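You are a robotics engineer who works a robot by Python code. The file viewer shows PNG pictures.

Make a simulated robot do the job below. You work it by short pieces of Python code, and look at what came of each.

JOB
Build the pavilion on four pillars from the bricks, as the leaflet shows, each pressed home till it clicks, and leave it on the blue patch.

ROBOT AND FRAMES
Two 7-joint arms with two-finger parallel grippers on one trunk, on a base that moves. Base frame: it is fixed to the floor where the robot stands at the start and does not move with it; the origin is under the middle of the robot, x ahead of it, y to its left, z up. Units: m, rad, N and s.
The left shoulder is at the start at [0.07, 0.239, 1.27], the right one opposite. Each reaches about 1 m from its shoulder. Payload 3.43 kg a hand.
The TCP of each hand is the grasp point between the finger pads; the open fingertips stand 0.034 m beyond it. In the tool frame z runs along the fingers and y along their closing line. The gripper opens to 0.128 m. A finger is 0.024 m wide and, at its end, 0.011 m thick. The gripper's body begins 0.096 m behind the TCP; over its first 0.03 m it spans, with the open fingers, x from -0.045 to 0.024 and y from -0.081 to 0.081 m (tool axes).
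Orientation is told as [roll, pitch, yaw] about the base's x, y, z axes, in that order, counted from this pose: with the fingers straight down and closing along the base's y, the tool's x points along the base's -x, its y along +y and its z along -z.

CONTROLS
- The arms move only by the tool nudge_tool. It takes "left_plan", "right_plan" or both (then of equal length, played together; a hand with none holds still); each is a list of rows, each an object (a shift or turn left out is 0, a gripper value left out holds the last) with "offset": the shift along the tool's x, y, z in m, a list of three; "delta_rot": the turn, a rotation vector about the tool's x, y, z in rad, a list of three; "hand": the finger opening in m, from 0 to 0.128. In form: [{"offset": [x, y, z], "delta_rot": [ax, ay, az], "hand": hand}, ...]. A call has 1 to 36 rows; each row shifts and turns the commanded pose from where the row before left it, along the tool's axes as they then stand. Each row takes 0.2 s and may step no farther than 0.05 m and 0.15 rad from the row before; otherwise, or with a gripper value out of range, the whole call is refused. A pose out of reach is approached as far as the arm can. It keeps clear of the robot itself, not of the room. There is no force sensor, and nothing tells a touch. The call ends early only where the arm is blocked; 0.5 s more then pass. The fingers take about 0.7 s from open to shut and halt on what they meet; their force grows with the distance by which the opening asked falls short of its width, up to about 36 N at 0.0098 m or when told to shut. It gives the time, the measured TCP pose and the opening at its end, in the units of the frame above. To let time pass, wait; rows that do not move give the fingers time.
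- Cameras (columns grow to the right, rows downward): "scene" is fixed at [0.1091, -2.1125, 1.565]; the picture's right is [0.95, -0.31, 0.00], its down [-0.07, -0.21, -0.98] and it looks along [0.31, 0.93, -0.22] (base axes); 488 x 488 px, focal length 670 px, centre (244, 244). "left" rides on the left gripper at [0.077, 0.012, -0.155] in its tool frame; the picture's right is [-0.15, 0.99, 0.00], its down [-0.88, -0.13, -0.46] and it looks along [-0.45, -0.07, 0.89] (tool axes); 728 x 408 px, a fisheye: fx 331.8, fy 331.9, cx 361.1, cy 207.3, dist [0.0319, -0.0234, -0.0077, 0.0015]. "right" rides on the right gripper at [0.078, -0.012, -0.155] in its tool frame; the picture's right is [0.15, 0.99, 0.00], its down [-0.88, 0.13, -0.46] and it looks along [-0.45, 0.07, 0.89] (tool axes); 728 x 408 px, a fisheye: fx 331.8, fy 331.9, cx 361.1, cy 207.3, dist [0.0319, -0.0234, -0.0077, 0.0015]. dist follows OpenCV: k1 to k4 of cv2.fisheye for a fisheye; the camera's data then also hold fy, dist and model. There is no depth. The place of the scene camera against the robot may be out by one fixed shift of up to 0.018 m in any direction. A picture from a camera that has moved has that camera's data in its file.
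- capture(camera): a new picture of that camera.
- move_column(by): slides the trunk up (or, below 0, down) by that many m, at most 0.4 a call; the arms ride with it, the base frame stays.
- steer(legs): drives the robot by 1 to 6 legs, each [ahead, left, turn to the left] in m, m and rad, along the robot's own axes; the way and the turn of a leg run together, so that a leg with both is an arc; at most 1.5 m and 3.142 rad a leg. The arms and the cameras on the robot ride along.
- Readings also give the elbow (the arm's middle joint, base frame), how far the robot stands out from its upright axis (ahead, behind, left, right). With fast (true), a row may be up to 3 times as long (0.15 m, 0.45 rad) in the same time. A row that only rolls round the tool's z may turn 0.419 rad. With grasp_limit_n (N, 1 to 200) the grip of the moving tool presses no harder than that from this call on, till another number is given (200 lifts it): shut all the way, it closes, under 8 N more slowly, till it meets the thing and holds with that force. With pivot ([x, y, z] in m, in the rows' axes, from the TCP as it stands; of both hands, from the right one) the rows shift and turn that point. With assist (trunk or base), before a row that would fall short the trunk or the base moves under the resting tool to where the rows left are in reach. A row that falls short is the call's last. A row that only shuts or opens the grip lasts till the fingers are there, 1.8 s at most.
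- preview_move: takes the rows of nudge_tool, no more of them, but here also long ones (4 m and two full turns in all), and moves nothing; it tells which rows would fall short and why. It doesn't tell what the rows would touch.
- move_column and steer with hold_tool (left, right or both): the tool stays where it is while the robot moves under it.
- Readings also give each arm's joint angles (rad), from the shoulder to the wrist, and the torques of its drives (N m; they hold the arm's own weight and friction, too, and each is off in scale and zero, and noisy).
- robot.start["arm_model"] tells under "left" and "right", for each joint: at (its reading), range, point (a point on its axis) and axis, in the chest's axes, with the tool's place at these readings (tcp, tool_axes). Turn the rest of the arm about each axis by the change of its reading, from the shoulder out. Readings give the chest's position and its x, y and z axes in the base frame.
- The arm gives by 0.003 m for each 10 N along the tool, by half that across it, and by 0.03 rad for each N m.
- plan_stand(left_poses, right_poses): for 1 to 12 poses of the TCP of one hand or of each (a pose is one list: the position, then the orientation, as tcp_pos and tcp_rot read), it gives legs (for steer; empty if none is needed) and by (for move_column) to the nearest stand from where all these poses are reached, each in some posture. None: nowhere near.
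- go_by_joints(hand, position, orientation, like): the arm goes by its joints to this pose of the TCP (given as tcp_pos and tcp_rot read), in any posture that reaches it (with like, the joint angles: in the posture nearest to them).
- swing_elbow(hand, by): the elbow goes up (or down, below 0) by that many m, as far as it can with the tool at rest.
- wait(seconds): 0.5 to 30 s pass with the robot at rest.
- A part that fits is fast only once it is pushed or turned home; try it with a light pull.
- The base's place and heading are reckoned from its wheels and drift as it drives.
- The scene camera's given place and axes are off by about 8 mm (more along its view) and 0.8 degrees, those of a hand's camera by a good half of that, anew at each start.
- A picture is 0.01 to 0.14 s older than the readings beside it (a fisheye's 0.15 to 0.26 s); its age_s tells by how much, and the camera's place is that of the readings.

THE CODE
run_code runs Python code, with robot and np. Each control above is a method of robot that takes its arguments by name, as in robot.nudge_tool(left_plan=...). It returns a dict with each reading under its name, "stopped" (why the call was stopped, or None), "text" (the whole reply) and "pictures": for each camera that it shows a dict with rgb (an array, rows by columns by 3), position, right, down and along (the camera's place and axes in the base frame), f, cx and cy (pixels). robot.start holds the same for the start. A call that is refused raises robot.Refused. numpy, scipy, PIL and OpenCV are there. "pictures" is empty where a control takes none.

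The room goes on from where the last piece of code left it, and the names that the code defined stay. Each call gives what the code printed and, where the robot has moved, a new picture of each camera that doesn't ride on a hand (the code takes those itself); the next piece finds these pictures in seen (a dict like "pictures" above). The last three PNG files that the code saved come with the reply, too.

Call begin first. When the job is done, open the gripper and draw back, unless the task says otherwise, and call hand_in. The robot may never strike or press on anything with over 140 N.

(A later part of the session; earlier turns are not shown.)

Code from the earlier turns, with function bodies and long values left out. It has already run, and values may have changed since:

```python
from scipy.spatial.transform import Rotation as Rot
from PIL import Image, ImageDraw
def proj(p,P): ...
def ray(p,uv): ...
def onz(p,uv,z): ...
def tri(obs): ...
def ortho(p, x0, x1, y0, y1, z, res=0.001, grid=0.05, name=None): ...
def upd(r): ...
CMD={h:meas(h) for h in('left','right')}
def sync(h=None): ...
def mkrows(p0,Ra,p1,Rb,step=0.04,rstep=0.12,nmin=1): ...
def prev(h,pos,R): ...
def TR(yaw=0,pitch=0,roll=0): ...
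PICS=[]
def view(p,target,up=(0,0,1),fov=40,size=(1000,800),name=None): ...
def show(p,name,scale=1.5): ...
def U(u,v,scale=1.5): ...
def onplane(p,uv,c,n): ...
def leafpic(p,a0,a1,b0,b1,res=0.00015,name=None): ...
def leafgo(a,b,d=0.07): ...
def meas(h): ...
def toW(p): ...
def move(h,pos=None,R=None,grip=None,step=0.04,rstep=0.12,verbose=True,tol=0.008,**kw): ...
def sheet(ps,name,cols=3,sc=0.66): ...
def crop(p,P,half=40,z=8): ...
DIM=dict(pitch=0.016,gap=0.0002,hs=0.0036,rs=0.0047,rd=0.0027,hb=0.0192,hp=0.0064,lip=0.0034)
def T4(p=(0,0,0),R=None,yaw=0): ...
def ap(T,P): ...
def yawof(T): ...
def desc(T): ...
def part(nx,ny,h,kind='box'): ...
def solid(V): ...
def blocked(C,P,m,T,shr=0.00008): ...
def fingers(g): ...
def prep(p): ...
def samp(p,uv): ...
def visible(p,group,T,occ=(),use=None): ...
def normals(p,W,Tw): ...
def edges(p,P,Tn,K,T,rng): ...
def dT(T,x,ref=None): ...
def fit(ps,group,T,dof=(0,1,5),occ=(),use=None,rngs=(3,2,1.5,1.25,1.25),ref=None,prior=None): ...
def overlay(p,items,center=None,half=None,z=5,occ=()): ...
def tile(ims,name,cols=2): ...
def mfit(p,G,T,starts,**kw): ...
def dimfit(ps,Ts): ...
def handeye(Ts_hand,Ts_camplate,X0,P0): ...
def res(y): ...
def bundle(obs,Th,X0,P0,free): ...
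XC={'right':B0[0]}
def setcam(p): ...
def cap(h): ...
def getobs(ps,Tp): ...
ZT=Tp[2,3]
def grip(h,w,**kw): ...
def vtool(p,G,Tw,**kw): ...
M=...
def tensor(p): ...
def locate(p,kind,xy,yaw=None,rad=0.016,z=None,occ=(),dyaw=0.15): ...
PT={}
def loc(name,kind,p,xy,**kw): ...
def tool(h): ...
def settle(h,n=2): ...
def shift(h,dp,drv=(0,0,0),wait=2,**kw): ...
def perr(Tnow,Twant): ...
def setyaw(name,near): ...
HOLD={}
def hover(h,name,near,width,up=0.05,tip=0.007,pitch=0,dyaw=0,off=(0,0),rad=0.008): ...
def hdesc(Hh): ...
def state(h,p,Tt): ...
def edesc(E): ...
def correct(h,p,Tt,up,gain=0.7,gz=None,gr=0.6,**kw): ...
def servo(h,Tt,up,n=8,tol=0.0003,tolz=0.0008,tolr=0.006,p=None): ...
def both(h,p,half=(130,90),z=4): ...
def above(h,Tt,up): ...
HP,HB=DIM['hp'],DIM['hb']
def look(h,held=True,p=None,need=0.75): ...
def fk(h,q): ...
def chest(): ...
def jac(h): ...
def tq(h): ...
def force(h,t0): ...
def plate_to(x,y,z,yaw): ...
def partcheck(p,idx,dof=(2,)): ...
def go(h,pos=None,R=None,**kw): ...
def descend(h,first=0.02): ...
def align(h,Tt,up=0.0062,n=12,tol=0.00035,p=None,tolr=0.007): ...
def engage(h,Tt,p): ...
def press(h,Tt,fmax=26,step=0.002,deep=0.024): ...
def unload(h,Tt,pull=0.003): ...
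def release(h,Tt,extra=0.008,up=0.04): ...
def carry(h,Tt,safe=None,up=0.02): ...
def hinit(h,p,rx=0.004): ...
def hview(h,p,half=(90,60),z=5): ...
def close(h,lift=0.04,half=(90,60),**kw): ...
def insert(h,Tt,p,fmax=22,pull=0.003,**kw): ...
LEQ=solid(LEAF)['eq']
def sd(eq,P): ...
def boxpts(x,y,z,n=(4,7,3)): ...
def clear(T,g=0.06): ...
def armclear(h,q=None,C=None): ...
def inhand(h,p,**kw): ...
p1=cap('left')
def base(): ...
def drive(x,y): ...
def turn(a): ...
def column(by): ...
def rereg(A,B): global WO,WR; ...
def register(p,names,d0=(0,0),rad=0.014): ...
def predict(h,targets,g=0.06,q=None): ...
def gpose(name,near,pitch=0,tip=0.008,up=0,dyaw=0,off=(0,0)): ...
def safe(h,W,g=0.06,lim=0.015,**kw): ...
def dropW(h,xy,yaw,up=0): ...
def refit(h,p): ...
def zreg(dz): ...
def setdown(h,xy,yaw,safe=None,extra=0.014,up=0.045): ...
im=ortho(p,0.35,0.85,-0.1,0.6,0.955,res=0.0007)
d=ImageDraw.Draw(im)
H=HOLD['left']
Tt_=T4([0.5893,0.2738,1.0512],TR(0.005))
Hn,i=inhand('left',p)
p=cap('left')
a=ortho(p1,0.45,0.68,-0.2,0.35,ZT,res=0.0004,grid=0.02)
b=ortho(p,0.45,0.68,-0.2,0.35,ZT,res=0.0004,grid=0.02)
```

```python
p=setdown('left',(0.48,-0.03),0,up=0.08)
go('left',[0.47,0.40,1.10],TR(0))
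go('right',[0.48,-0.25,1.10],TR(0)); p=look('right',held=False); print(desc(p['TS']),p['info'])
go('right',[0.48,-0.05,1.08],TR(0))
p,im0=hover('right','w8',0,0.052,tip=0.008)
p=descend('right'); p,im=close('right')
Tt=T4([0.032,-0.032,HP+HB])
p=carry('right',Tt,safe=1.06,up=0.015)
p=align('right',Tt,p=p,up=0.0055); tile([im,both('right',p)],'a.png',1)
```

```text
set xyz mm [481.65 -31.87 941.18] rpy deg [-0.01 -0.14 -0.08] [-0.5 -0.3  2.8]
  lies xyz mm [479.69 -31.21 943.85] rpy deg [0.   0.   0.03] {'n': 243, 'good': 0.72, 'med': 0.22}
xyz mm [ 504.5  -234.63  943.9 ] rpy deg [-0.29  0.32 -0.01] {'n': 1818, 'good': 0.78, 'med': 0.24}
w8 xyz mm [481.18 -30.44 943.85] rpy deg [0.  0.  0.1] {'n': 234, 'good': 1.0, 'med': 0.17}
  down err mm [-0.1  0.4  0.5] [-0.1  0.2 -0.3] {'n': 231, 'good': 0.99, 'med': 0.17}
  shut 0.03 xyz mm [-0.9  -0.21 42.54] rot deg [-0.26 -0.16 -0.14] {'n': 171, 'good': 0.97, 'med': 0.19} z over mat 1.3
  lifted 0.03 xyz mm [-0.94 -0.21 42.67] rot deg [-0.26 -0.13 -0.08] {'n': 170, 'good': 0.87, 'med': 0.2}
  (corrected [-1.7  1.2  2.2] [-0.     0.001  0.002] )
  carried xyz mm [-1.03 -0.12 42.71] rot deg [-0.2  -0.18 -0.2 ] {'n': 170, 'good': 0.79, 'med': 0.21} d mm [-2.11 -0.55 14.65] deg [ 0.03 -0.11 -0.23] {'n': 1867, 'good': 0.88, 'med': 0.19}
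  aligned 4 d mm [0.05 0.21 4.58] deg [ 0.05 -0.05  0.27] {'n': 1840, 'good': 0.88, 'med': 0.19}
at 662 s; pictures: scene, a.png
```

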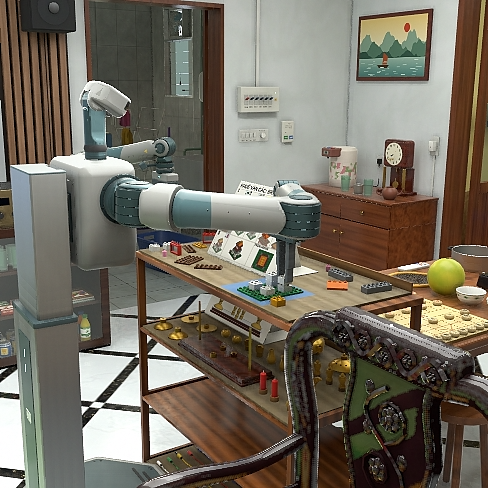

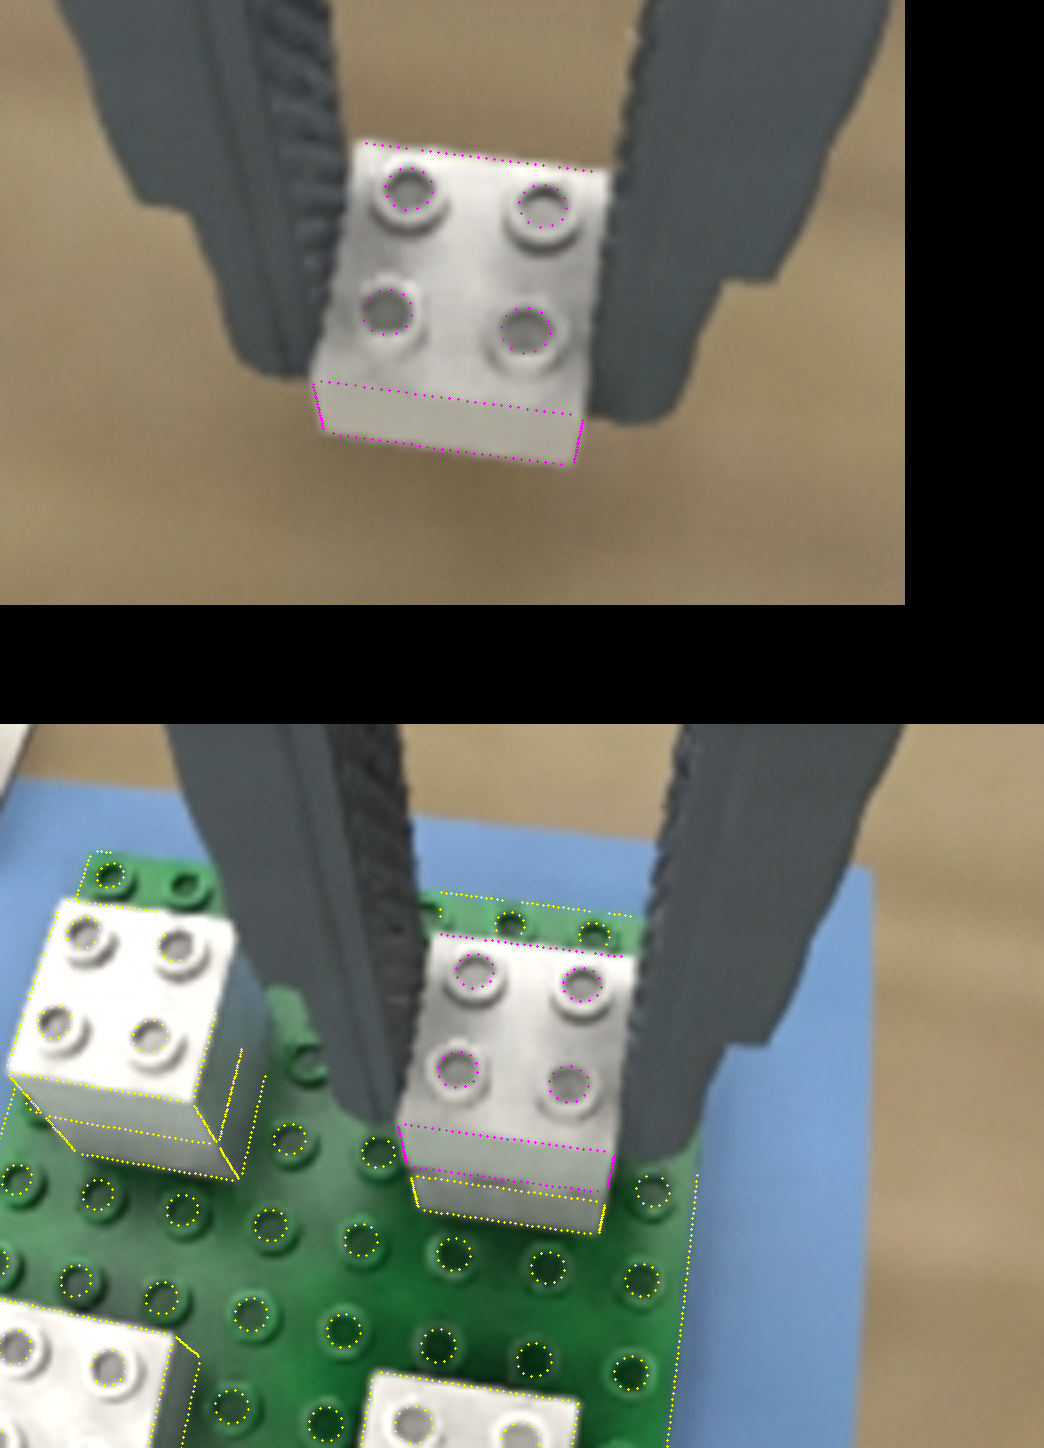

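```python
p=insert('right',Tt,p); p=release('right',Tt)
go('right',[0.52,-0.36,1.10],TR(0))
p,im0=hover('left','w7',0,0.05,tip=0.008)
p=descend('left'); p,im=close('left',lift=0.06)
p=setdown('left',(0.48,-0.03),0,up=0.08,safe=1.06)
go('left',[0.47,0.40,1.10],TR(0))
go('right',[0.48,-0.05,1.08],TR(0))
p,im0=hover('right','w7',0,0.052,tip=0.008)
p=descend('right'); p,im=close('right')
Tt=T4([-0.032,-0.032,HP+HB])
p=carry('right',Tt,safe=1.06,up=0.015)
p=align('right',Tt,p=p,up=0.006); tile([im,both('right',p)],'a.png',1)
```

```text
cmd 3.1 d mm [-0.28 -0.04  3.55] deg [ 0.03 -0.07  0.3 ] F [0.7 0.7 2.4] 0.87
  cmd 1.6 d mm [-0.28 -0.05  3.54] deg [ 0.11 -0.13  0.3 ] F [-1.4  0.8  4.4] 0.88
  cmd -0.4 d mm [ 0.47 -0.07  2.37] deg [ 0.14 -0.13  0.11] F [ 0.4 -0.8  7. ] 0.87 slip [-0.1  0.1  0.1] 0.88
  cmd -2.4 d mm [ 0.53 -0.05  2.11] deg [ 0.06 -0.31  0.09] F [ 0.1 -1.1 10.6] 0.86 slip [-0.1  0.1  0.1] 0.89
  cmd -4.4 d mm [ 0.15 -0.08  0.91] deg [-0.04  0.22  0.11] F [-0.2 -0.4  9.2] 0.88 slip [ 0.2  0.  -0.1] 0.79
  cmd -6.4 d mm [ 0.21 -0.08 -0.51] deg [0.04 0.12 0.05] F [ 0.1 -0.6 11.8] 0.87 slip [ 0.2  0.  -0.2] 0.85
  cmd -8.4 d mm [ 0.17 -0.09 -0.52] deg [0.03 0.17 0.01] F [-3.3 -0.1 17.2] 0.88 slip [ 0.2  0.  -0.2] 0.86
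  cmd -10.4 d mm [ 0.2  -0.09 -0.51] deg [ 0.02 -0.    0.08] F [-2.  -1.7 21.2] 0.88 slip [ 0.2  0.  -0.2] 0.85
  cmd -12.4 d mm [ 0.19 -0.07 -0.53] deg [0.03 0.09 0.12] F [-4.3 -1.  23.1] 0.88 slip [ 0.2  0.1 -0.2] 0.86
  unloaded d mm [ 0.38 -0.13 -0.7 ] deg [-0.06 -0.19  0.2 ] plate z 0.9447
  pulled   d mm [ 0.4  -0.12 -0.73] deg [-0.04 -0.16  0.22] plate z 0.9483 [ 0.8  0.1 -1.5]
  placed dz mm 0.18 {'n': 235, 'good': 0.9, 'med': 0.19} xyz mm [ 504.22 -233.8   947.66] rpy deg [-0.09  0.11  0.11] {'n': 2195, 'good': 0.86, 'med': 0.2}
w7 xyz mm [489.09 425.53 943.85] rpy deg [ 0.    0.   -0.27] {'n': 279, 'good': 0.95, 'med': 0.25}
  down err mm [-0.7  0.1  0.3] [ 0.2  0.1 -0.3] {'n': 239, 'good': 0.97, 'med': 0.23}
  shut 0.0305 xyz mm [-0.57  0.21 42.28] rot deg [ 0.14 -0.2  -0.28] {'n': 174, 'good': 0.97, 'med': 0.21} z over mat -0.3
  lifted 0.0305 xyz mm [-0.62  0.21 42.33] rot deg [ 0.13 -0.14 -0.16] {'n': 174, 'good': 0.89, 'med': 0.22}
  set xyz mm [478.64 -31.83 943.35] rpy deg [-0.07 -0.18 -0.09] [1.5 0.  7. ]
  lies xyz mm [478.89 -29.91 943.85] rpy deg [ 0.    0.   -0.17] {'n': 240, 'good': 0.92, 'med': 0.2}
w7 xyz mm [479.29 -30.92 943.85] rpy deg [ 0.    0.   -0.13] {'n': 233, 'good': 0.94, 'med': 0.21}
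  down err mm [ 0.   0.3 -0.1] [-0.  -0.3 -0.1] {'n': 233, 'good': 0.97, 'med': 0.19}
  shut 0.0302 xyz mm [-0.75 -0.26 42.9 ] rot deg [-0.27 -0.21  0.11] {'n': 171, 'good': 0.97, 'med': 0.2} z over mat -0.1
  lifted 0.0302 xyz mm [-0.74 -0.25 42.89] rot deg [-0.28 -0.26  0.15] {'n': 171, 'good': 0.88, 'med': 0.22}
  carried xyz mm [ 0.57 -0.39 43.4 ] rot deg [-0.22  0.14  0.02] {'n': 173, 'good': 0.63, 'med': 0.42} d mm [-2.05 -0.68 13.38] deg [-0.09 -0.46 -0.01] {'n': 1391, 'good': 0.82, 'med': 0.22}
  aligned 2 d mm [-0.11 -0.04  6.95] deg [ 0.1   0.11 -0.01] {'n': 1335, 'good': 0.81, 'med': 0.22}
at 717 s; pictures: scene, a.png
```

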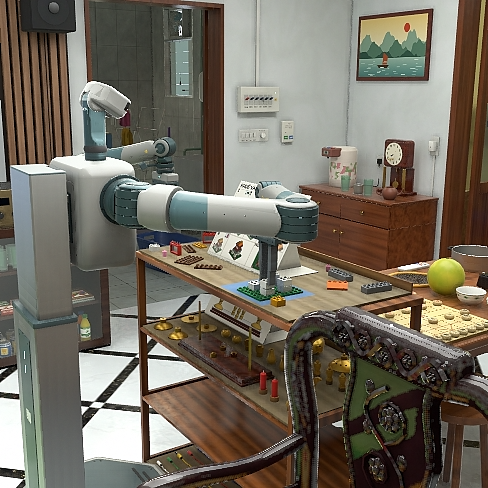

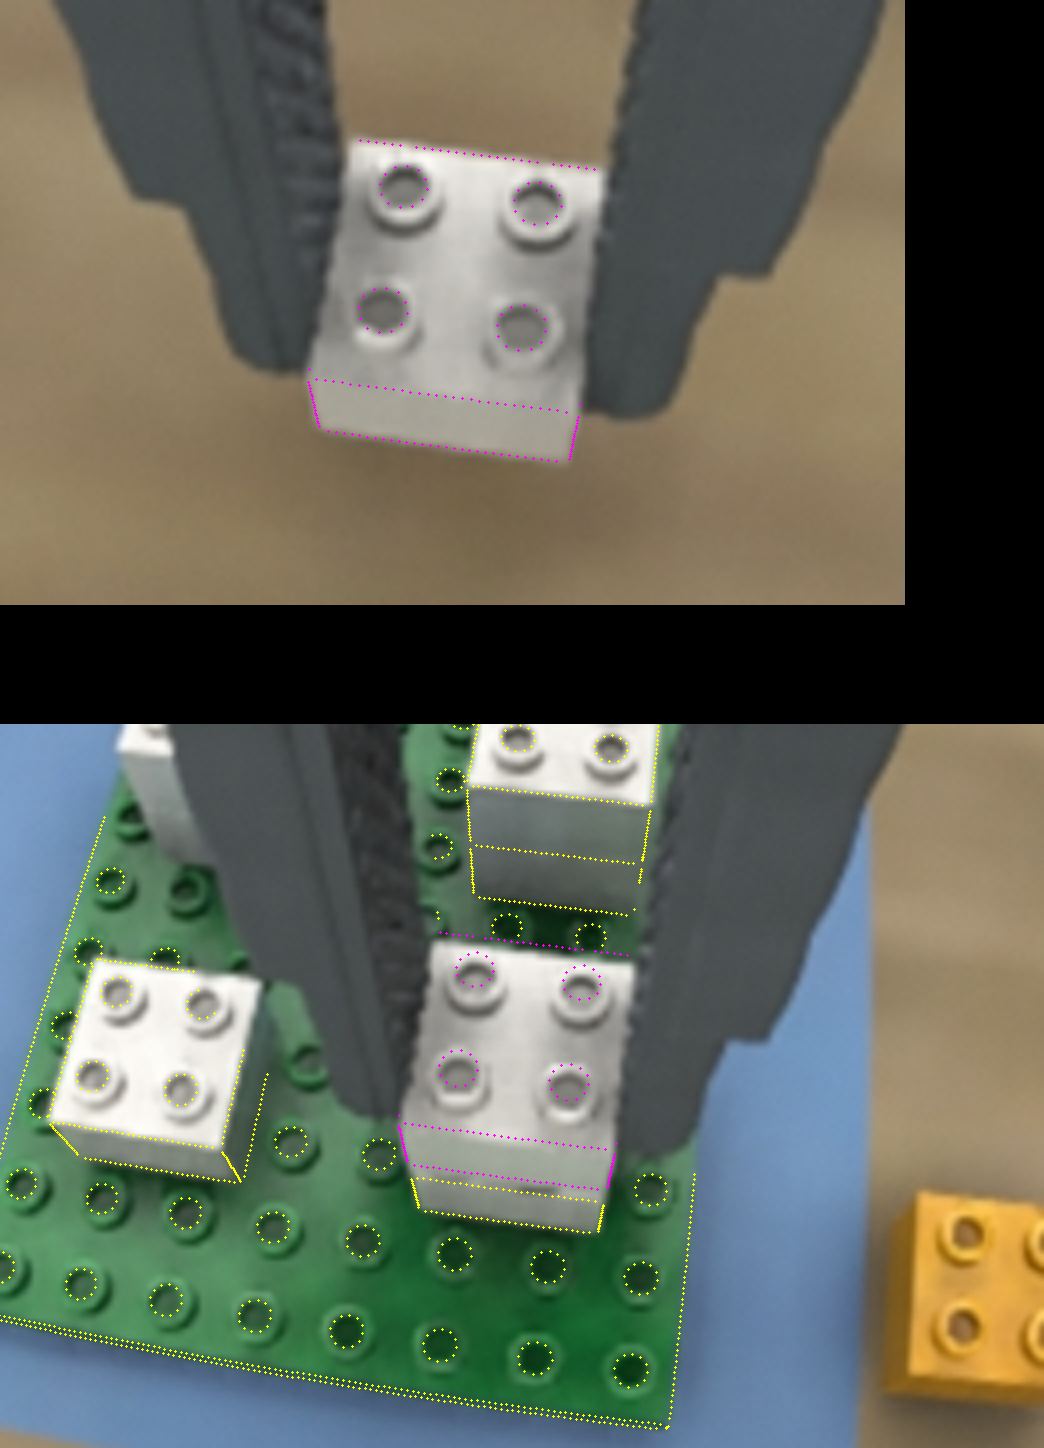

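```python
H=HOLD['right']; ims=[]
for q in PICS[-4:]:
    Hk=H['H'].copy(); Hn,i=inhand('right',q,prior=(0.01,0.002,0.01,0.01,0.2,0.02)); print(hdesc(Hn),i,q['grip'],q['Ttool'][:3,3])
shift('right',[0,0,0.03]); go('right',CMD['right'][0]+[0.06,-0.12,0]); p=cap('right')
Hn,i=inhand('right',p,prior=(0.01,0.002,0.01,0.01,0.2,0.02)); print(hdesc(Hn),i)
c=ap(p['Ttool'],[0,0,0.03]); q=H['pic']
tile([crop(q,ap(q['Ttool'],[0,0,0.03]),55,6),crop(p,c,55,6)],'a.png',2)
```

```text
xyz mm [-1.02 -0.2  43.43] rot deg [-0.24 -0.4   0.05] {'n': 173, 'good': 0.87, 'med': 0.2} 0.0302 [ 0.4795 -0.0316  1.0269]
xyz mm [-1.19 -0.2  46.69] rot deg [-0.22 -0.51 -0.03] {'n': 173, 'good': 0.79, 'med': 0.21} 0.0302 [ 0.4699 -0.2665  1.0278]
xyz mm [-0.71 -0.24 46.09] rot deg [-0.25 -0.02 -0.07] {'n': 173, 'good': 0.74, 'med': 0.24} 0.0302 [ 0.4714 -0.2659  1.0196]
xyz mm [-1.39 -0.14 47.13] rot deg [-0.24 -0.61 -0.12] {'n': 172, 'good': 0.83, 'med': 0.2} 0.0302 [ 0.4715 -0.2658  1.0191]
xyz mm [-1.21 -0.13 47.17] rot deg [-0.24 -0.02  0.08] {'n': 172, 'good': 0.9, 'med': 0.18}
at 720 s; pictures: scene, a.png
```

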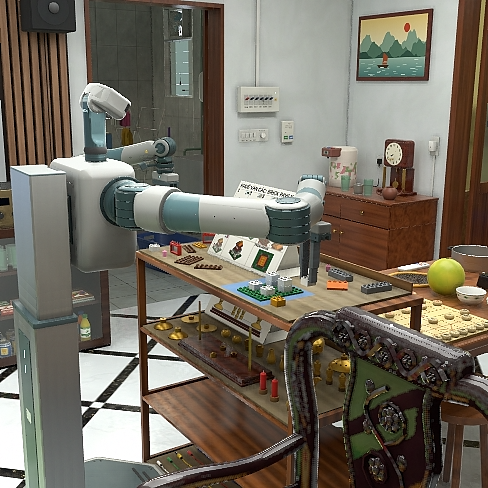

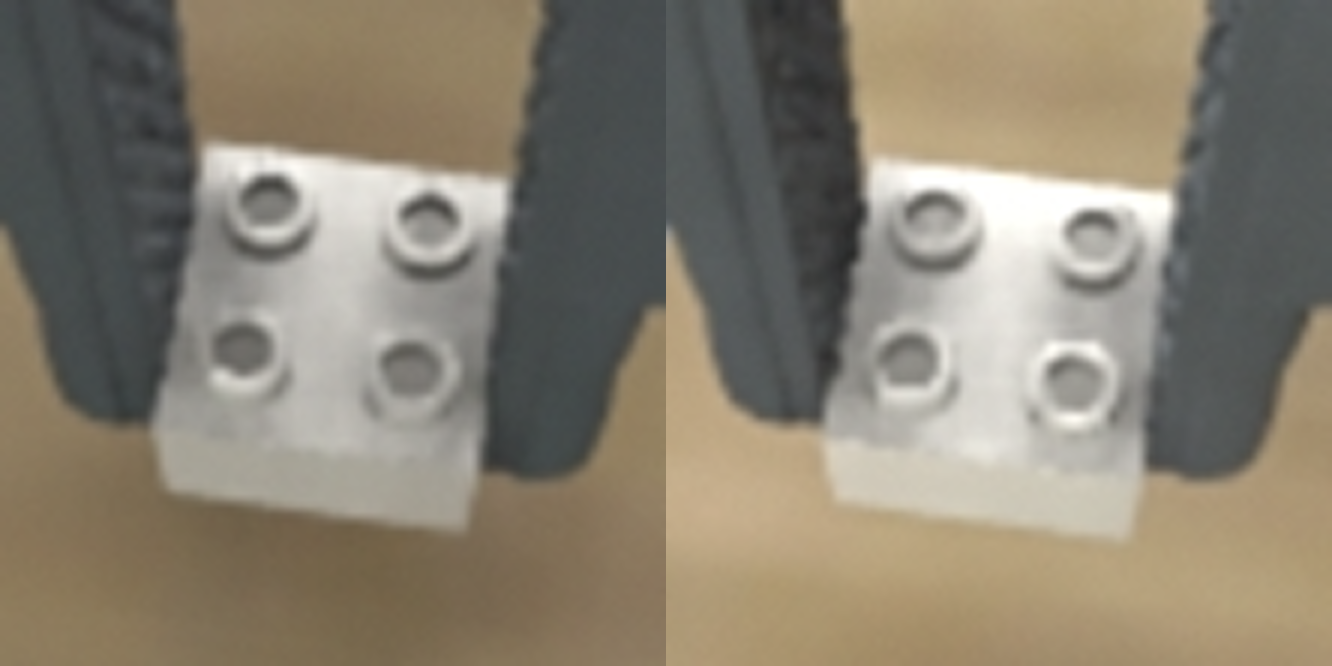

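```python
H['H']=Hn
p=setdown('right',(0.55,-0.39),0)
p,im0=hover('right','w7',0,0.052,tip=0.006)
p=descend('right'); p,im=close('right')
def carry(h,Tt,safe=None,up=0.02):
    W=above(h,Tt,up); z=max(W[2,3],CMD[h][0][2]) if safe is None else safe
    if z>CMD[h][0][2]+0.002: move(h,np.r_[CMD[h][0][:2],z],verbose=False,step=0.015)
    move(h,np.r_[W[:2,3],z],W[:3,:3],verbose=False,step=0.025,rstep=0.1); go(h,W[:3,3],W[:3,:3],step=0.012)
    p=look(h); H=HOLD[h]; Hn,i=inhand(h,p,prior=(0.01,0.002,0.004,0.01,0.03,0.02)); P=M[H['kind']]['st']+[0,0,DIM['hs']]
    d=np.linalg.norm(proj(p,ap(p['Ttool']@Hn,P))-proj(p,ap(p['Ttool']@H['H'],P)),axis=1).max()
    print('  carried',hdesc(Hn),i,'moved px',round(d,2),edesc(state(h,p,Tt)),p['info'])
    if d>0.8: tile([both(h,p)],'a.png',1); raise RuntimeError('part moved in hand')
    return p
p=carry('right',Tt,safe=1.06,up=0.015)
p=align('right',Tt,p=p,up=0.006); tile([im,both('right',p)],'a.png',1)
```

```text
set xyz mm [ 548.36 -390.46  941.87] rpy deg [-0.16  0.11 -0.09] [-1.5  0.2  4.6]
  lies xyz mm [ 548.51 -389.47  943.85] rpy deg [0.   0.   0.05] {'n': 235, 'good': 0.98, 'med': 0.18}
w7 xyz mm [ 548.47 -390.53  943.85] rpy deg [ 0.    0.   -0.05] {'n': 234, 'good': 1.0, 'med': 0.17}
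  down err mm [0.6 0.3 0.7] [ 0.   0.1 -0.2] {'n': 229, 'good': 0.97, 'med': 0.2}
  shut 0.0303 xyz mm [-0.95 -0.13 39.76] rot deg [-0.29 -0.19  0.22] {'n': 169, 'good': 0.96, 'med': 0.17} z over mat -0.3
  lifted 0.0303 xyz mm [-1.06 -0.11 40.  ] rot deg [-0.29 -0.12  0.21] {'n': 168, 'good': 0.92, 'med': 0.19}
  carried xyz mm [-1.18 -0.12 39.91] rot deg [-0.26 -0.34  0.26] {'n': 168, 'good': 0.82, 'med': 0.2} moved px 0.14 d mm [-2.71 -0.02 13.32] deg [-0.02  0.08  0.16] {'n': 1320, 'good': 0.79, 'med': 0.22}
  aligned 4 d mm [-0.31 -0.29  5.71] deg [-0.12 -0.01  0.11] {'n': 1306, 'good': 0.79, 'med': 0.22}
at 744 s; pictures: scene, a.png
```

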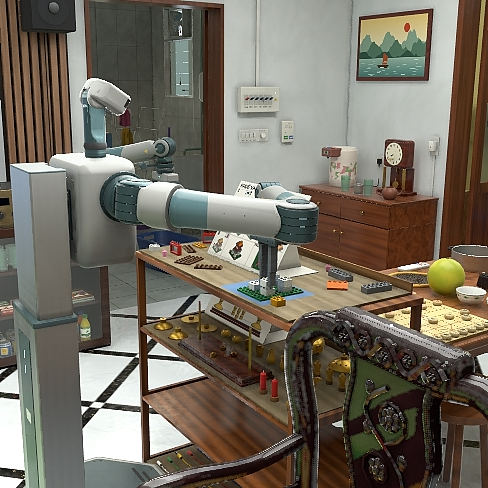

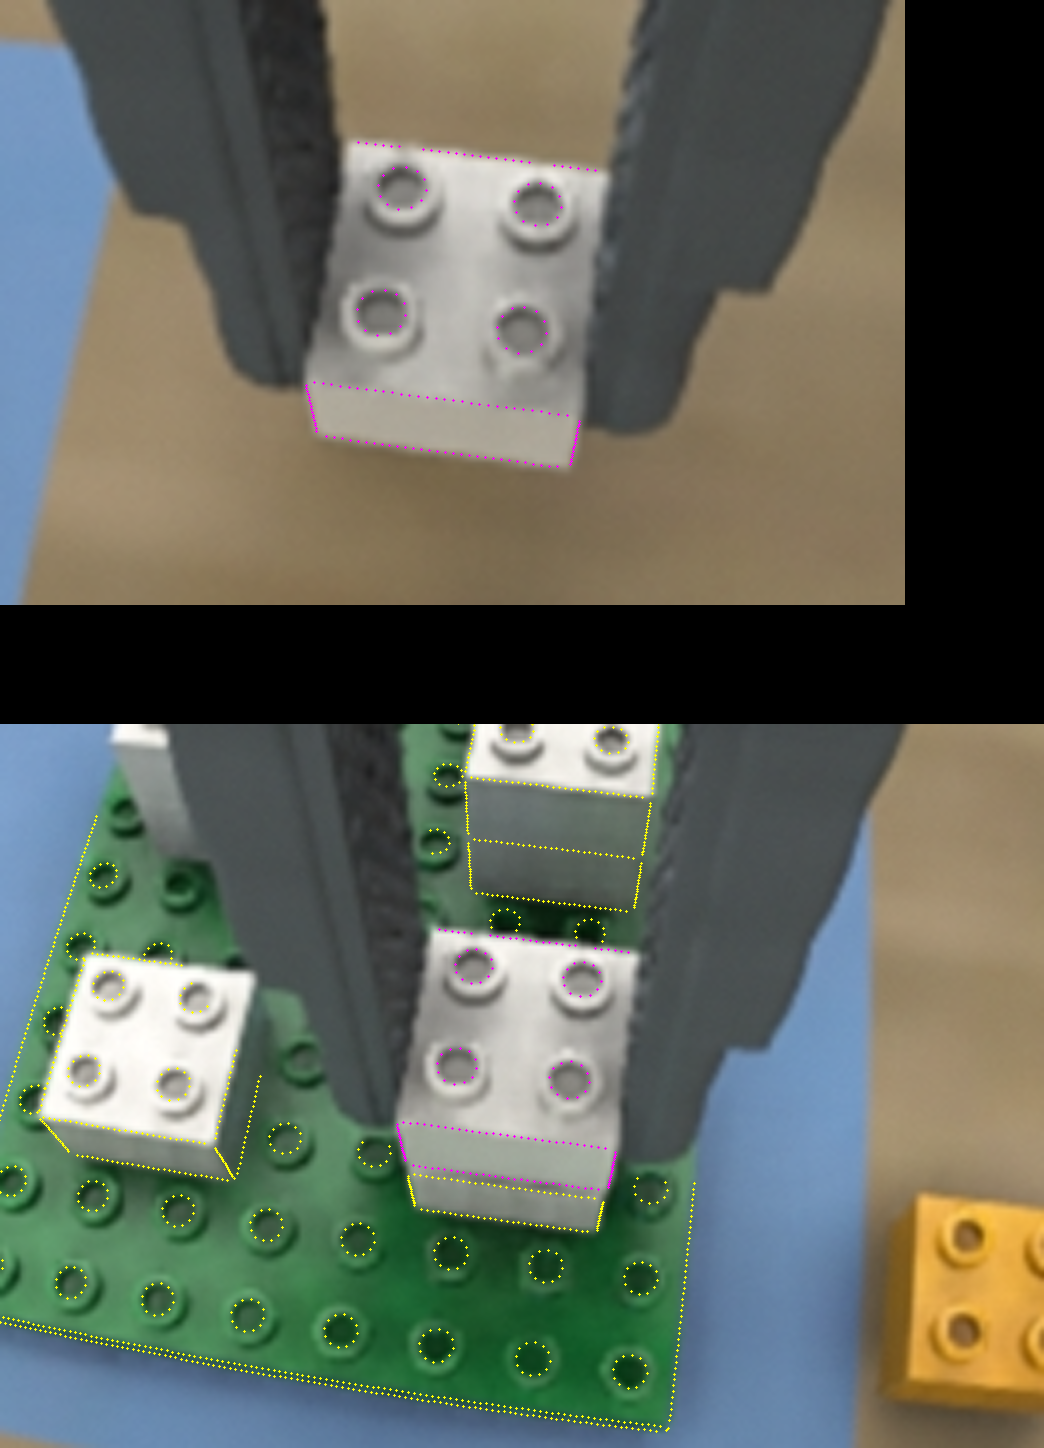

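```python
p=insert('right',Tt,p); p=release('right',Tt)
go('right',[0.50,-0.30,1.12],TR(0)); go('right',[0.55,-0.52,1.20],TR(-0.3))
p,im0=hover('left','w6',0,0.05,tip=0.006)
p=descend('left'); p,im=close('left',lift=0.06)
Tt=T4([-0.032,0.032,HP+HB])
p=carry('left',Tt,safe=1.06,up=0.015)
p=align('left',Tt,p=p,up=0.006); tile([im,both('left',p)],'a.png',1)
```

```text
cmd 4.2 d mm [0.48 0.15 4.97] deg [-0.01 -0.04  0.15] F [-0.1 -0.3  1.4] 0.82
  cmd 2.7 d mm [-0.28 -0.43  3.27] deg [-0.05 -0.09  0.13] F [ 0.5 -0.8  0.4] 0.79
  cmd 1.2 d mm [-0.33 -0.16  3.14] deg [-0.05 -0.17  0.12] F [ 0.8 -0.9  4. ] 0.79
  cmd -0.8 d mm [-0.16 -0.13  3.1 ] deg [-0.11 -0.51  0.13] F [ 0.3 -1.3  9.1] 0.82 slip [-0.1 -0.  -0. ] 0.73
  cmd -2.8 d mm [-0.14 -0.13  3.1 ] deg [-0.09 -0.64  0.12] F [-3.  -1.  14.8] 0.82 slip [-0.2 -0.  -0.1] 0.79
  cmd -4.8 d mm [-0.14 -0.13  3.  ] deg [-0.1  -0.68  0.11] F [-0.8 -2.5 18.7] 0.83 slip [-0.2 -0.  -0. ] 0.76
  cmd -6.8 d mm [-0.22 -0.12  3.18] deg [-0.1  -0.82  0.05] F [-4.7 -3.5 21.2] 0.83 slip [-0.1 -0.  -0.1] 0.75
  cmd -8.8 d mm [-0.02 -0.11  2.98] deg [-0.07 -1.22  0.03] F [-4.4 -2.  25.4] 0.82 slip [-0.2 -0.  -0. ] 0.82
Traceback (most recent call last):
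  File "code80", line 2, in <module>
    p=insert('right',Tt,p); p=release('right',Tt)
  File "code38", line 6, in insert
    if E[2,3]>0.0013: raise RuntimeError('not home')
                      ^^^^^^^^^^^^^^^^^^^^^^^^^^^^^^
RuntimeError: not home
at 749 s; pictures: scene
```

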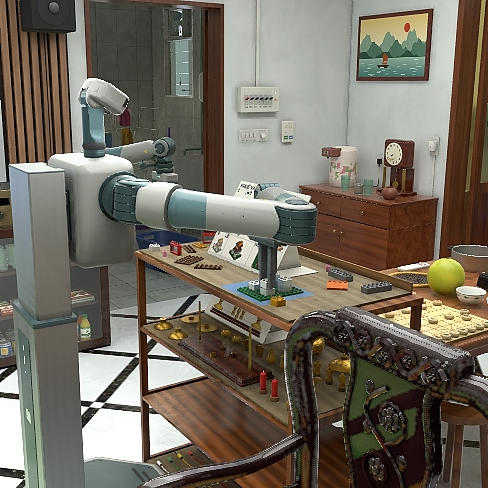

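```python
def retry(h,Tt,top=0.00406):
    H=HOLD[h]; p=look(h); zc=state(h,p,Tt)[2,3]
    shift(h,[0,0,H['z0']+zc+0.003-CMD[h][0][2]],step=0.004); p=look(h)
    Hn,i=inhand(h,p); print('  in hand',hdesc(H['H']),'|',hdesc(Hn),i)
    l=H['H'][:3,3]-XC[h][:3,3]; H['H'][:3,3]+=l/l[2]*np.clip(zc-top,-0.0012,0.0012); print('  contact at',round(zc*1000,2),'now',edesc(state(h,p,Tt)))
    return align(h,Tt,up=0.0058,p=p,tol=0.00025)
p=retry('right',Tt)
def engage(h,Tt,p):
    H=HOLD[h]; H['t0']=tq(h); H['z0']=CMD[h][0][2]-state(h,p,Tt)[2,3]
    for k in range(6):
        E=state(h,p,Tt); d=-p['TS'][:3,:3]@np.r_[E[:2,3]*0.3,0]
        shift(h,np.r_[d[:2],-0.002 if k==0 else -0.0015]); p=look(h); E=state(h,p,Tt); F=force(h,H['t0'])
        print('  cmd',round((CMD[h][0][2]-H['z0'])*1000,1),edesc(E),'F',np.round(F,1),p['info']['good'])
        if F[2]>3.5 or CMD[h][0][2]-H['z0']<0.001: break
    return p,np.abs(E[:2,3]).max()<0.0007
p,ok=engage('right',Tt,p); print(ok)
p,E=press('right',Tt,fmax=15)
```

```text
in hand xyz mm [-1.06 -0.11 40.  ] rot deg [-0.29 -0.12  0.21] | xyz mm [-1.07 -0.12 39.86] rot deg [-0.27 -0.19  0.23] {'n': 168, 'good': 0.91, 'med': 0.19}
  contact at 2.98 now d mm [ 0.21 -0.04  6.26] deg [ 0.17 -0.11  0.1 ]
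  aligned 0 d mm [ 0.21 -0.04  6.26] deg [ 0.17 -0.11  0.1 ] {'n': 1312, 'good': 0.8, 'med': 0.22}
  cmd 4.3 d mm [-0.57 -0.02  6.72] deg [ 0.22 -0.15  0.12] F [ 0.1 -0.1  1. ] 0.8
  cmd 2.8 d mm [-0.83  0.08  4.69] deg [ 0.14 -0.12  0.1 ] F [ 0.8 -0.   0.5] 0.81
  cmd 1.3 d mm [-0.7   0.14  4.16] deg [ 0.14 -0.16  0.13] F [-0.6  0.5  4.2] 0.81
False
  cmd -0.7 d mm [-0.59  0.1   4.08] deg [ 0.07 -0.29  0.06] F [-1.2  0.1  8. ] 0.81 slip [-0.1 -0.   0.2] 0.77
  cmd -2.7 d mm [-0.68  0.08  4.1 ] deg [ 0.02 -0.33  0.06] F [-2.1 -0.5 14.1] 0.82 slip [-0. -0.  0.] 0.77
  cmd -4.7 d mm [-0.54  0.09  3.9 ] deg [ 0.02 -0.76  0.11] F [-2.1  0.6 19.3] 0.82 slip [-0.1 -0.   0.1] 0.77
at 755 s; pictures: scene
```

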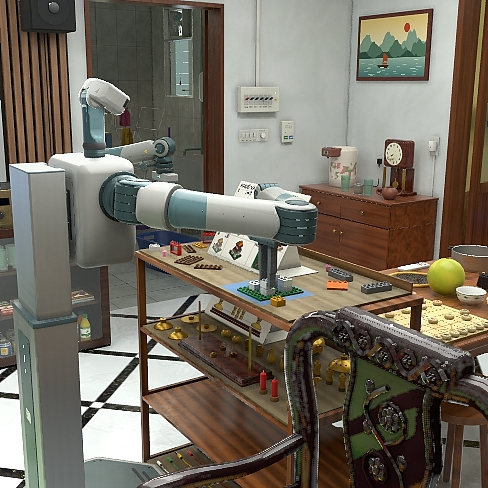

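```python
def seek(h,Tt,p,n=10,flight=3.0,tol=0.00022):
    H=HOLD[h]; good=0
    for k in range(n):
        E=state(h,p,Tt); F=force(h,H['t0']); rv=Rot.from_matrix(E[:3,:3]).as_rotvec()
        yawerr=0 if H['kind']=='round' else rv[2]; arm=np.abs(M[H['kind']]['st'][:,:2]).max()
        if np.abs(E[:2,3]).max()<tol and abs(yawerr)*arm<tol*1.3 and F[2]>1.5: return p,True
        d=-p['TS'][:3,:3]@Tt[:3,:3]@np.r_[E[:2,3]*0.7,0]; dz=np.clip((F[2]-flight)/2200,-0.001,0.008)
        shift(h,np.r_[d[:2],dz],[0,0,-yawerr*0.6 if abs(yawerr)*arm>tol*0.7 else 0]); p=look(h)
        print('  seek',round((CMD[h][0][2]-H['z0'])*1000,1),edesc(state(h,p,Tt)),'F',np.round(force(h,H['t0']),1),p['info']['good'])
    return p,np.abs(state(h,p,Tt)[:2,3]).max()<0.0004
shift('right',[0,0,0.006],step=0.003); p=look('right')
p,ok=seek('right',Tt,p); print(ok)
if ok: p,E=press('right',Tt,fmax=22)
```

```text
seek 1.1 d mm [ 0.19 -0.05  3.13] deg [ 0.19 -0.18  0.2 ] F [1.2 0.9 2.4] 0.82
True
  cmd -0.9 d mm [ 0.37 -0.07  2.92] deg [ 0.13 -0.44  0.16] F [ 1.9 -0.7  6. ] 0.81 slip [-0.2 -0.   0.2] 0.88
  cmd -2.9 d mm [ 0.37 -0.07  2.74] deg [ 0.2  -0.41  0.19] F [-0.8 -0.3 10.8] 0.81 slip [-0.2 -0.   0.1] 0.86
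  cmd -4.9 d mm [-0.03 -0.09  1.01] deg [0.26 0.32 0.15] F [-0.2  1.9  9.7] 0.81 slip [ 0.3 -0.1 -0.1] 0.79
  cmd -6.9 d mm [ 0.11 -0.05  0.01] deg [ 0.06 -0.03  0.17] F [ 1.  -0.9 12.4] 0.83 slip [ 0.1 -0.1 -0. ] 0.81
  cmd -8.9 d mm [ 0.11 -0.08  0.  ] deg [ 0.06 -0.11  0.17] F [-0.4  0.8 15.6] 0.81 slip [ 0.1 -0.1 -0.1] 0.81
  cmd -10.9 d mm [ 0.14 -0.04 -0.1 ] deg [ 0.05 -0.06  0.16] F [-1.9 -1.  20.6] 0.82 slip [ 0.1 -0.  -0. ] 0.81
  cmd -12.9 d mm [ 0.13 -0.03 -0.07] deg [ 0.05 -0.13  0.13] F [-1.8 -0.2 25.5] 0.82 slip [ 0.1 -0.  -0. ] 0.81
at 761 s; pictures: scene
```

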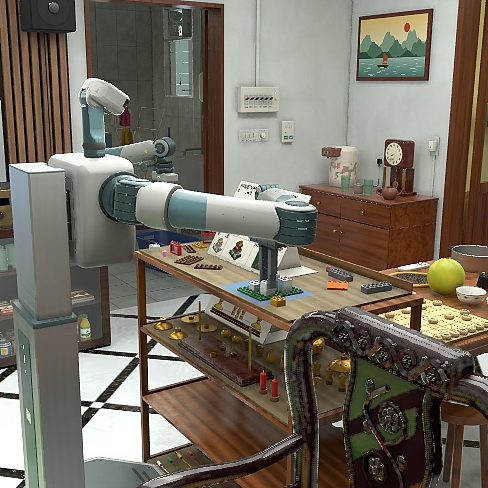

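```python
def insert(h,Tt,p,nst=4,pull=0.003):
    H=HOLD[h]; p,ok=engage(h,Tt,p)
    for tr in range(3):
        p,ok=seek(h,Tt,p,tol=0.00028)
        if not ok: raise RuntimeError('not centred')
        p,E=press(h,Tt,fmax=2.8*nst+11,step=0.002 if nst<=4 else 0.003)
        if E[2,3]<0.0016: return unload(h,Tt,pull)
        zc=state(h,p,Tt)[2,3]; print('  stuck at',zc)
        shift(h,[0,0,H['z0']+zc-0.0025-CMD[h][0][2]],step=0.004); p=look(h)
        if tr==0: l=H['H'][:3,3]-XC[h][:3,3]; dz=np.clip(zc-0.00406,-0.0012,0.0012); H['H'][:3,3]+=l/l[2]*dz; H['z0']+=dz
        else: raise RuntimeError('not home')
p=unload('right',Tt); p=release('right',Tt)
go('right',[0.50,-0.30,1.12],TR(0)); go('right',[0.55,-0.52,1.20],TR(-0.3))
p,im0=hover('left','w6',0,0.05,tip=0.006)
p=descend('left'); p,im=close('left',lift=0.06)
Tt=T4([-0.032,0.032,HP+HB])
p=carry('left',Tt,safe=1.06,up=0.015)
p=align('left',Tt,p=p,up=0.006); tile([im,both('left',p)],'a.png',1)
```

```text
unloaded d mm [ 0.23 -0.01 -0.07] deg [ 0.06 -0.18  0.15] plate z 0.9457
  pulled   d mm [ 0.24 -0.   -0.06] deg [ 0.05 -0.15  0.17] plate z 0.9501 [ 1.  -0.1 -1.8]
  placed dz mm 0.21 {'n': 234, 'good': 0.93, 'med': 0.21} xyz mm [ 505.47 -234.73  944.37] rpy deg [-0.15  0.3   0.19] {'n': 1755, 'good': 0.82, 'med': 0.24}
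w6 xyz mm [430.81 425.38 943.85] rpy deg [ 0.    0.   -0.99] {'n': 279, 'good': 0.97, 'med': 0.21}
  down err mm [-0.2  0.4  0.7] [-0.3  0.2 -0.2] {'n': 233, 'good': 0.92, 'med': 0.26}
  shut 0.0305 xyz mm [-0.5   0.28 40.52] rot deg [ 0.08 -0.25  0.2 ] {'n': 175, 'good': 0.92, 'med': 0.22} z over mat -1.0
  lifted 0.0305 xyz mm [-0.79  0.23 41.1 ] rot deg [ 0.09 -0.07  0.15] {'n': 173, 'good': 0.89, 'med': 0.22}
  carried xyz mm [-0.76  0.28 40.78] rot deg [ 0.07 -0.31  0.14] {'n': 174, 'good': 0.77, 'med': 0.22} moved px 0.12 d mm [ 1.55 -3.38 15.02] deg [-0.45 -0.45 -0.03] {'n': 1352, 'good': 0.8, 'med': 0.23}
  aligned 3 d mm [ 0.15 -0.23  5.03] deg [-0.05  0.02  0.04] {'n': 1277, 'good': 0.77, 'med': 0.24}
at 791 s; pictures: scene, a.png
```

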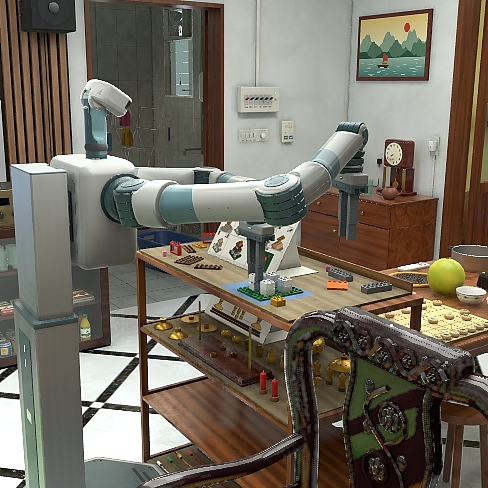

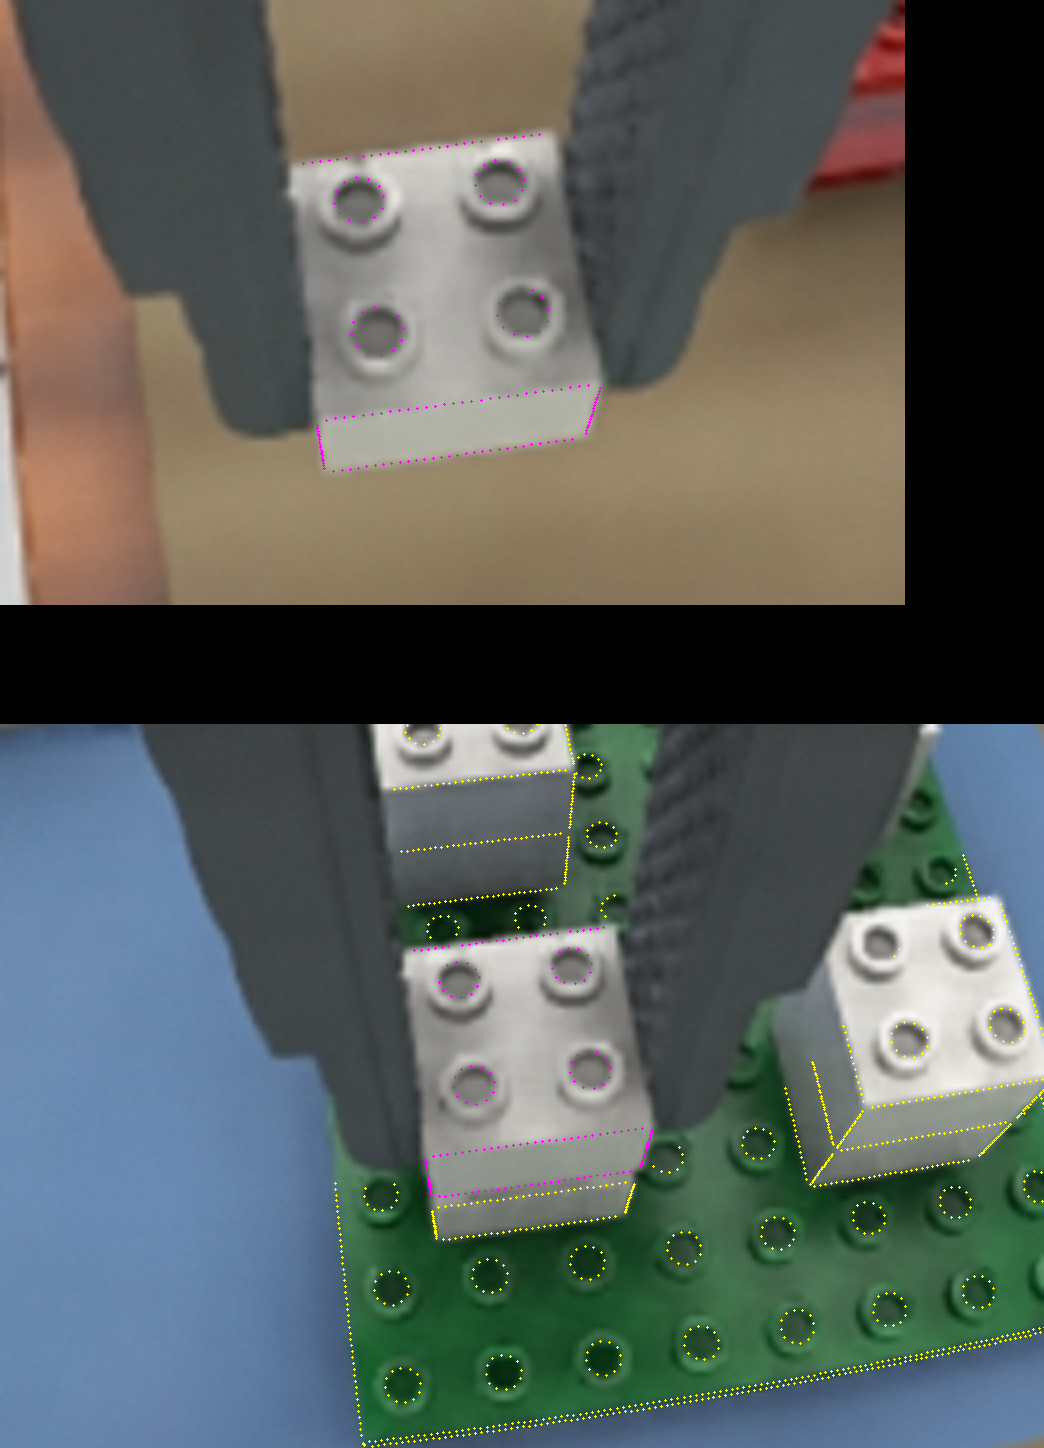

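```python
p=insert('left',Tt,p); p=release('left',Tt)
go('left',[0.48,-0.15,1.10],TR(0)); go('left',[0.47,0.28,1.10],TR(0))
safe('right',[T4([0.70,-0.42,1.10],TR(-0.1)),gpose('g2',0,up=0.05,tip=0.006)])
p,im0=hover('right','g2',0,0.052,tip=0.006); show(p,'r.png'); tile([im0],'a.png',1)
```

```text
cmd 3.0 d mm [-0.23 -0.23  3.39] deg [-0.04 -0.03  0.03] F [ 0.3 -0.2  0.1] 0.78
  cmd 1.5 d mm [-0.29 -0.15  3.33] deg [-0.13 -0.17 -0.02] F [-0.  -1.4  3.2] 0.79
  cmd 0.0 d mm [-0.3  -0.12  3.31] deg [-0.15 -0.26 -0.01] F [ 0.4 -1.8  5.6] 0.78
  seek 1.2 d mm [-0.31 -0.09  3.42] deg [-0.09 -0.2  -0.03] F [-0.3 -2.2  4.1] 0.78
  seek 1.7 d mm [0.47 0.07 2.51] deg [-0.05 -0.07 -0.07] F [-0.1 -0.9  1.1] 0.77
  seek 0.9 d mm [0.41 0.07 2.38] deg [-0.09 -0.12 -0.12] F [ 1.1 -0.2  2.1] 0.78
  seek 0.5 d mm [0.39 0.05 2.22] deg [-0.06 -0.19 -0.09] F [ 1.2 -0.3  3.5] 0.77
  seek 0.7 d mm [0.41 0.07 2.21] deg [-0.08 -0.19 -0.11] F [0.6 0.1 3.8] 0.77
  seek 1.1 d mm [0.41 0.06 2.23] deg [ 0.   -0.14 -0.14] F [0.6 0.8 2.3] 0.77
  seek 0.7 d mm [0.38 0.06 2.23] deg [ 0.   -0.18 -0.13] F [1.3 0.9 1.7] 0.78
  seek 0.2 d mm [0.4  0.06 2.21] deg [ 0.01 -0.21 -0.15] F [1.6 1.4 4.1] 0.78
  seek 0.7 d mm [0.39 0.06 2.17] deg [ 0.01 -0.26 -0.15] F [1.8 1.5 4.8] 0.77
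  seek 1.5 d mm [0.38 0.06 2.21] deg [ 0.01 -0.22 -0.16] F [ 1.7 -0.4  2. ] 0.78
  cmd -0.5 d mm [0.61 0.04 2.02] deg [-0.12 -0.61 -0.17] F [-0.1  0.4  5.8] 0.77 slip [-0.2 -0.   0. ] 0.79
  cmd -2.5 d mm [0.59 0.06 1.72] deg [-0.14 -0.61 -0.19] F [0.6 0.3 6.9] 0.77 slip [-0.2  0.   0. ] 0.85
  cmd -4.5 d mm [ 0.27  0.06 -0.51] deg [-0.1   0.08 -0.27] F [0.6 1.  9.1] 0.8 slip [ 0.2  0.  -0.3] 0.83
  cmd -6.5 d mm [ 0.29  0.07 -0.61] deg [-0.05 -0.24 -0.18] F [ 0.9  0.9 12.9] 0.79 slip [ 0.1  0.  -0.2] 0.83
  cmd -8.5 d mm [ 0.28  0.07 -0.58] deg [ 0.05 -0.36 -0.21] F [ 1.   1.1 18.6] 0.78 slip [ 0.1  0.  -0.3] 0.8
  cmd -10.5 d mm [ 0.28  0.1  -0.64] deg [ 0.1  -0.29 -0.16] F [ 0.4  1.2 19.3] 0.77 slip [ 0.1  0.1 -0.2] 0.81
  cmd -12.5 d mm [ 0.32  0.07 -0.7 ] deg [ 0.09 -0.4  -0.12] F [ 0.6  2.  24.4] 0.78 slip [ 0.   0.  -0.2] 0.8
  unloaded d mm [ 0.37  0.05 -0.79] deg [ 0.11 -0.31 -0.13] plate z 0.9452
  pulled   d mm [ 0.37  0.05 -0.81] deg [ 0.09 -0.3  -0.13] plate z 0.9477 [-0.1  0.2 -2.6]
  placed dz mm 0.04 {'n': 244, 'good': 0.9, 'med': 0.2} xyz mm [ 502.06 -234.74  947.97] rpy deg [0.13 0.09 0.47] {'n': 1814, 'good': 0.79, 'med': 0.23}
  at [ 0.791 -0.398  1.034] pred {'fing': 0.206, 'body': 0.172, 'cam': 0.218, 'wrist': 0.214, 'rim': 0.062, 'fore': 0.217, 'upper': 0.221, 'jlim': 0.08, 'miss': -0.0} now {'fore': 0.218, 'upper': 0.229, 'elbow': array([ 0.449, -0.438,  1.259])}
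g2 xyz mm [ 790.12 -401.57  943.85] rpy deg [ 0.    0.   -5.59] {'n': 453, 'good': 0.89, 'med': 0.17}
at 820 s; pictures: scene, r.png, a.png
```

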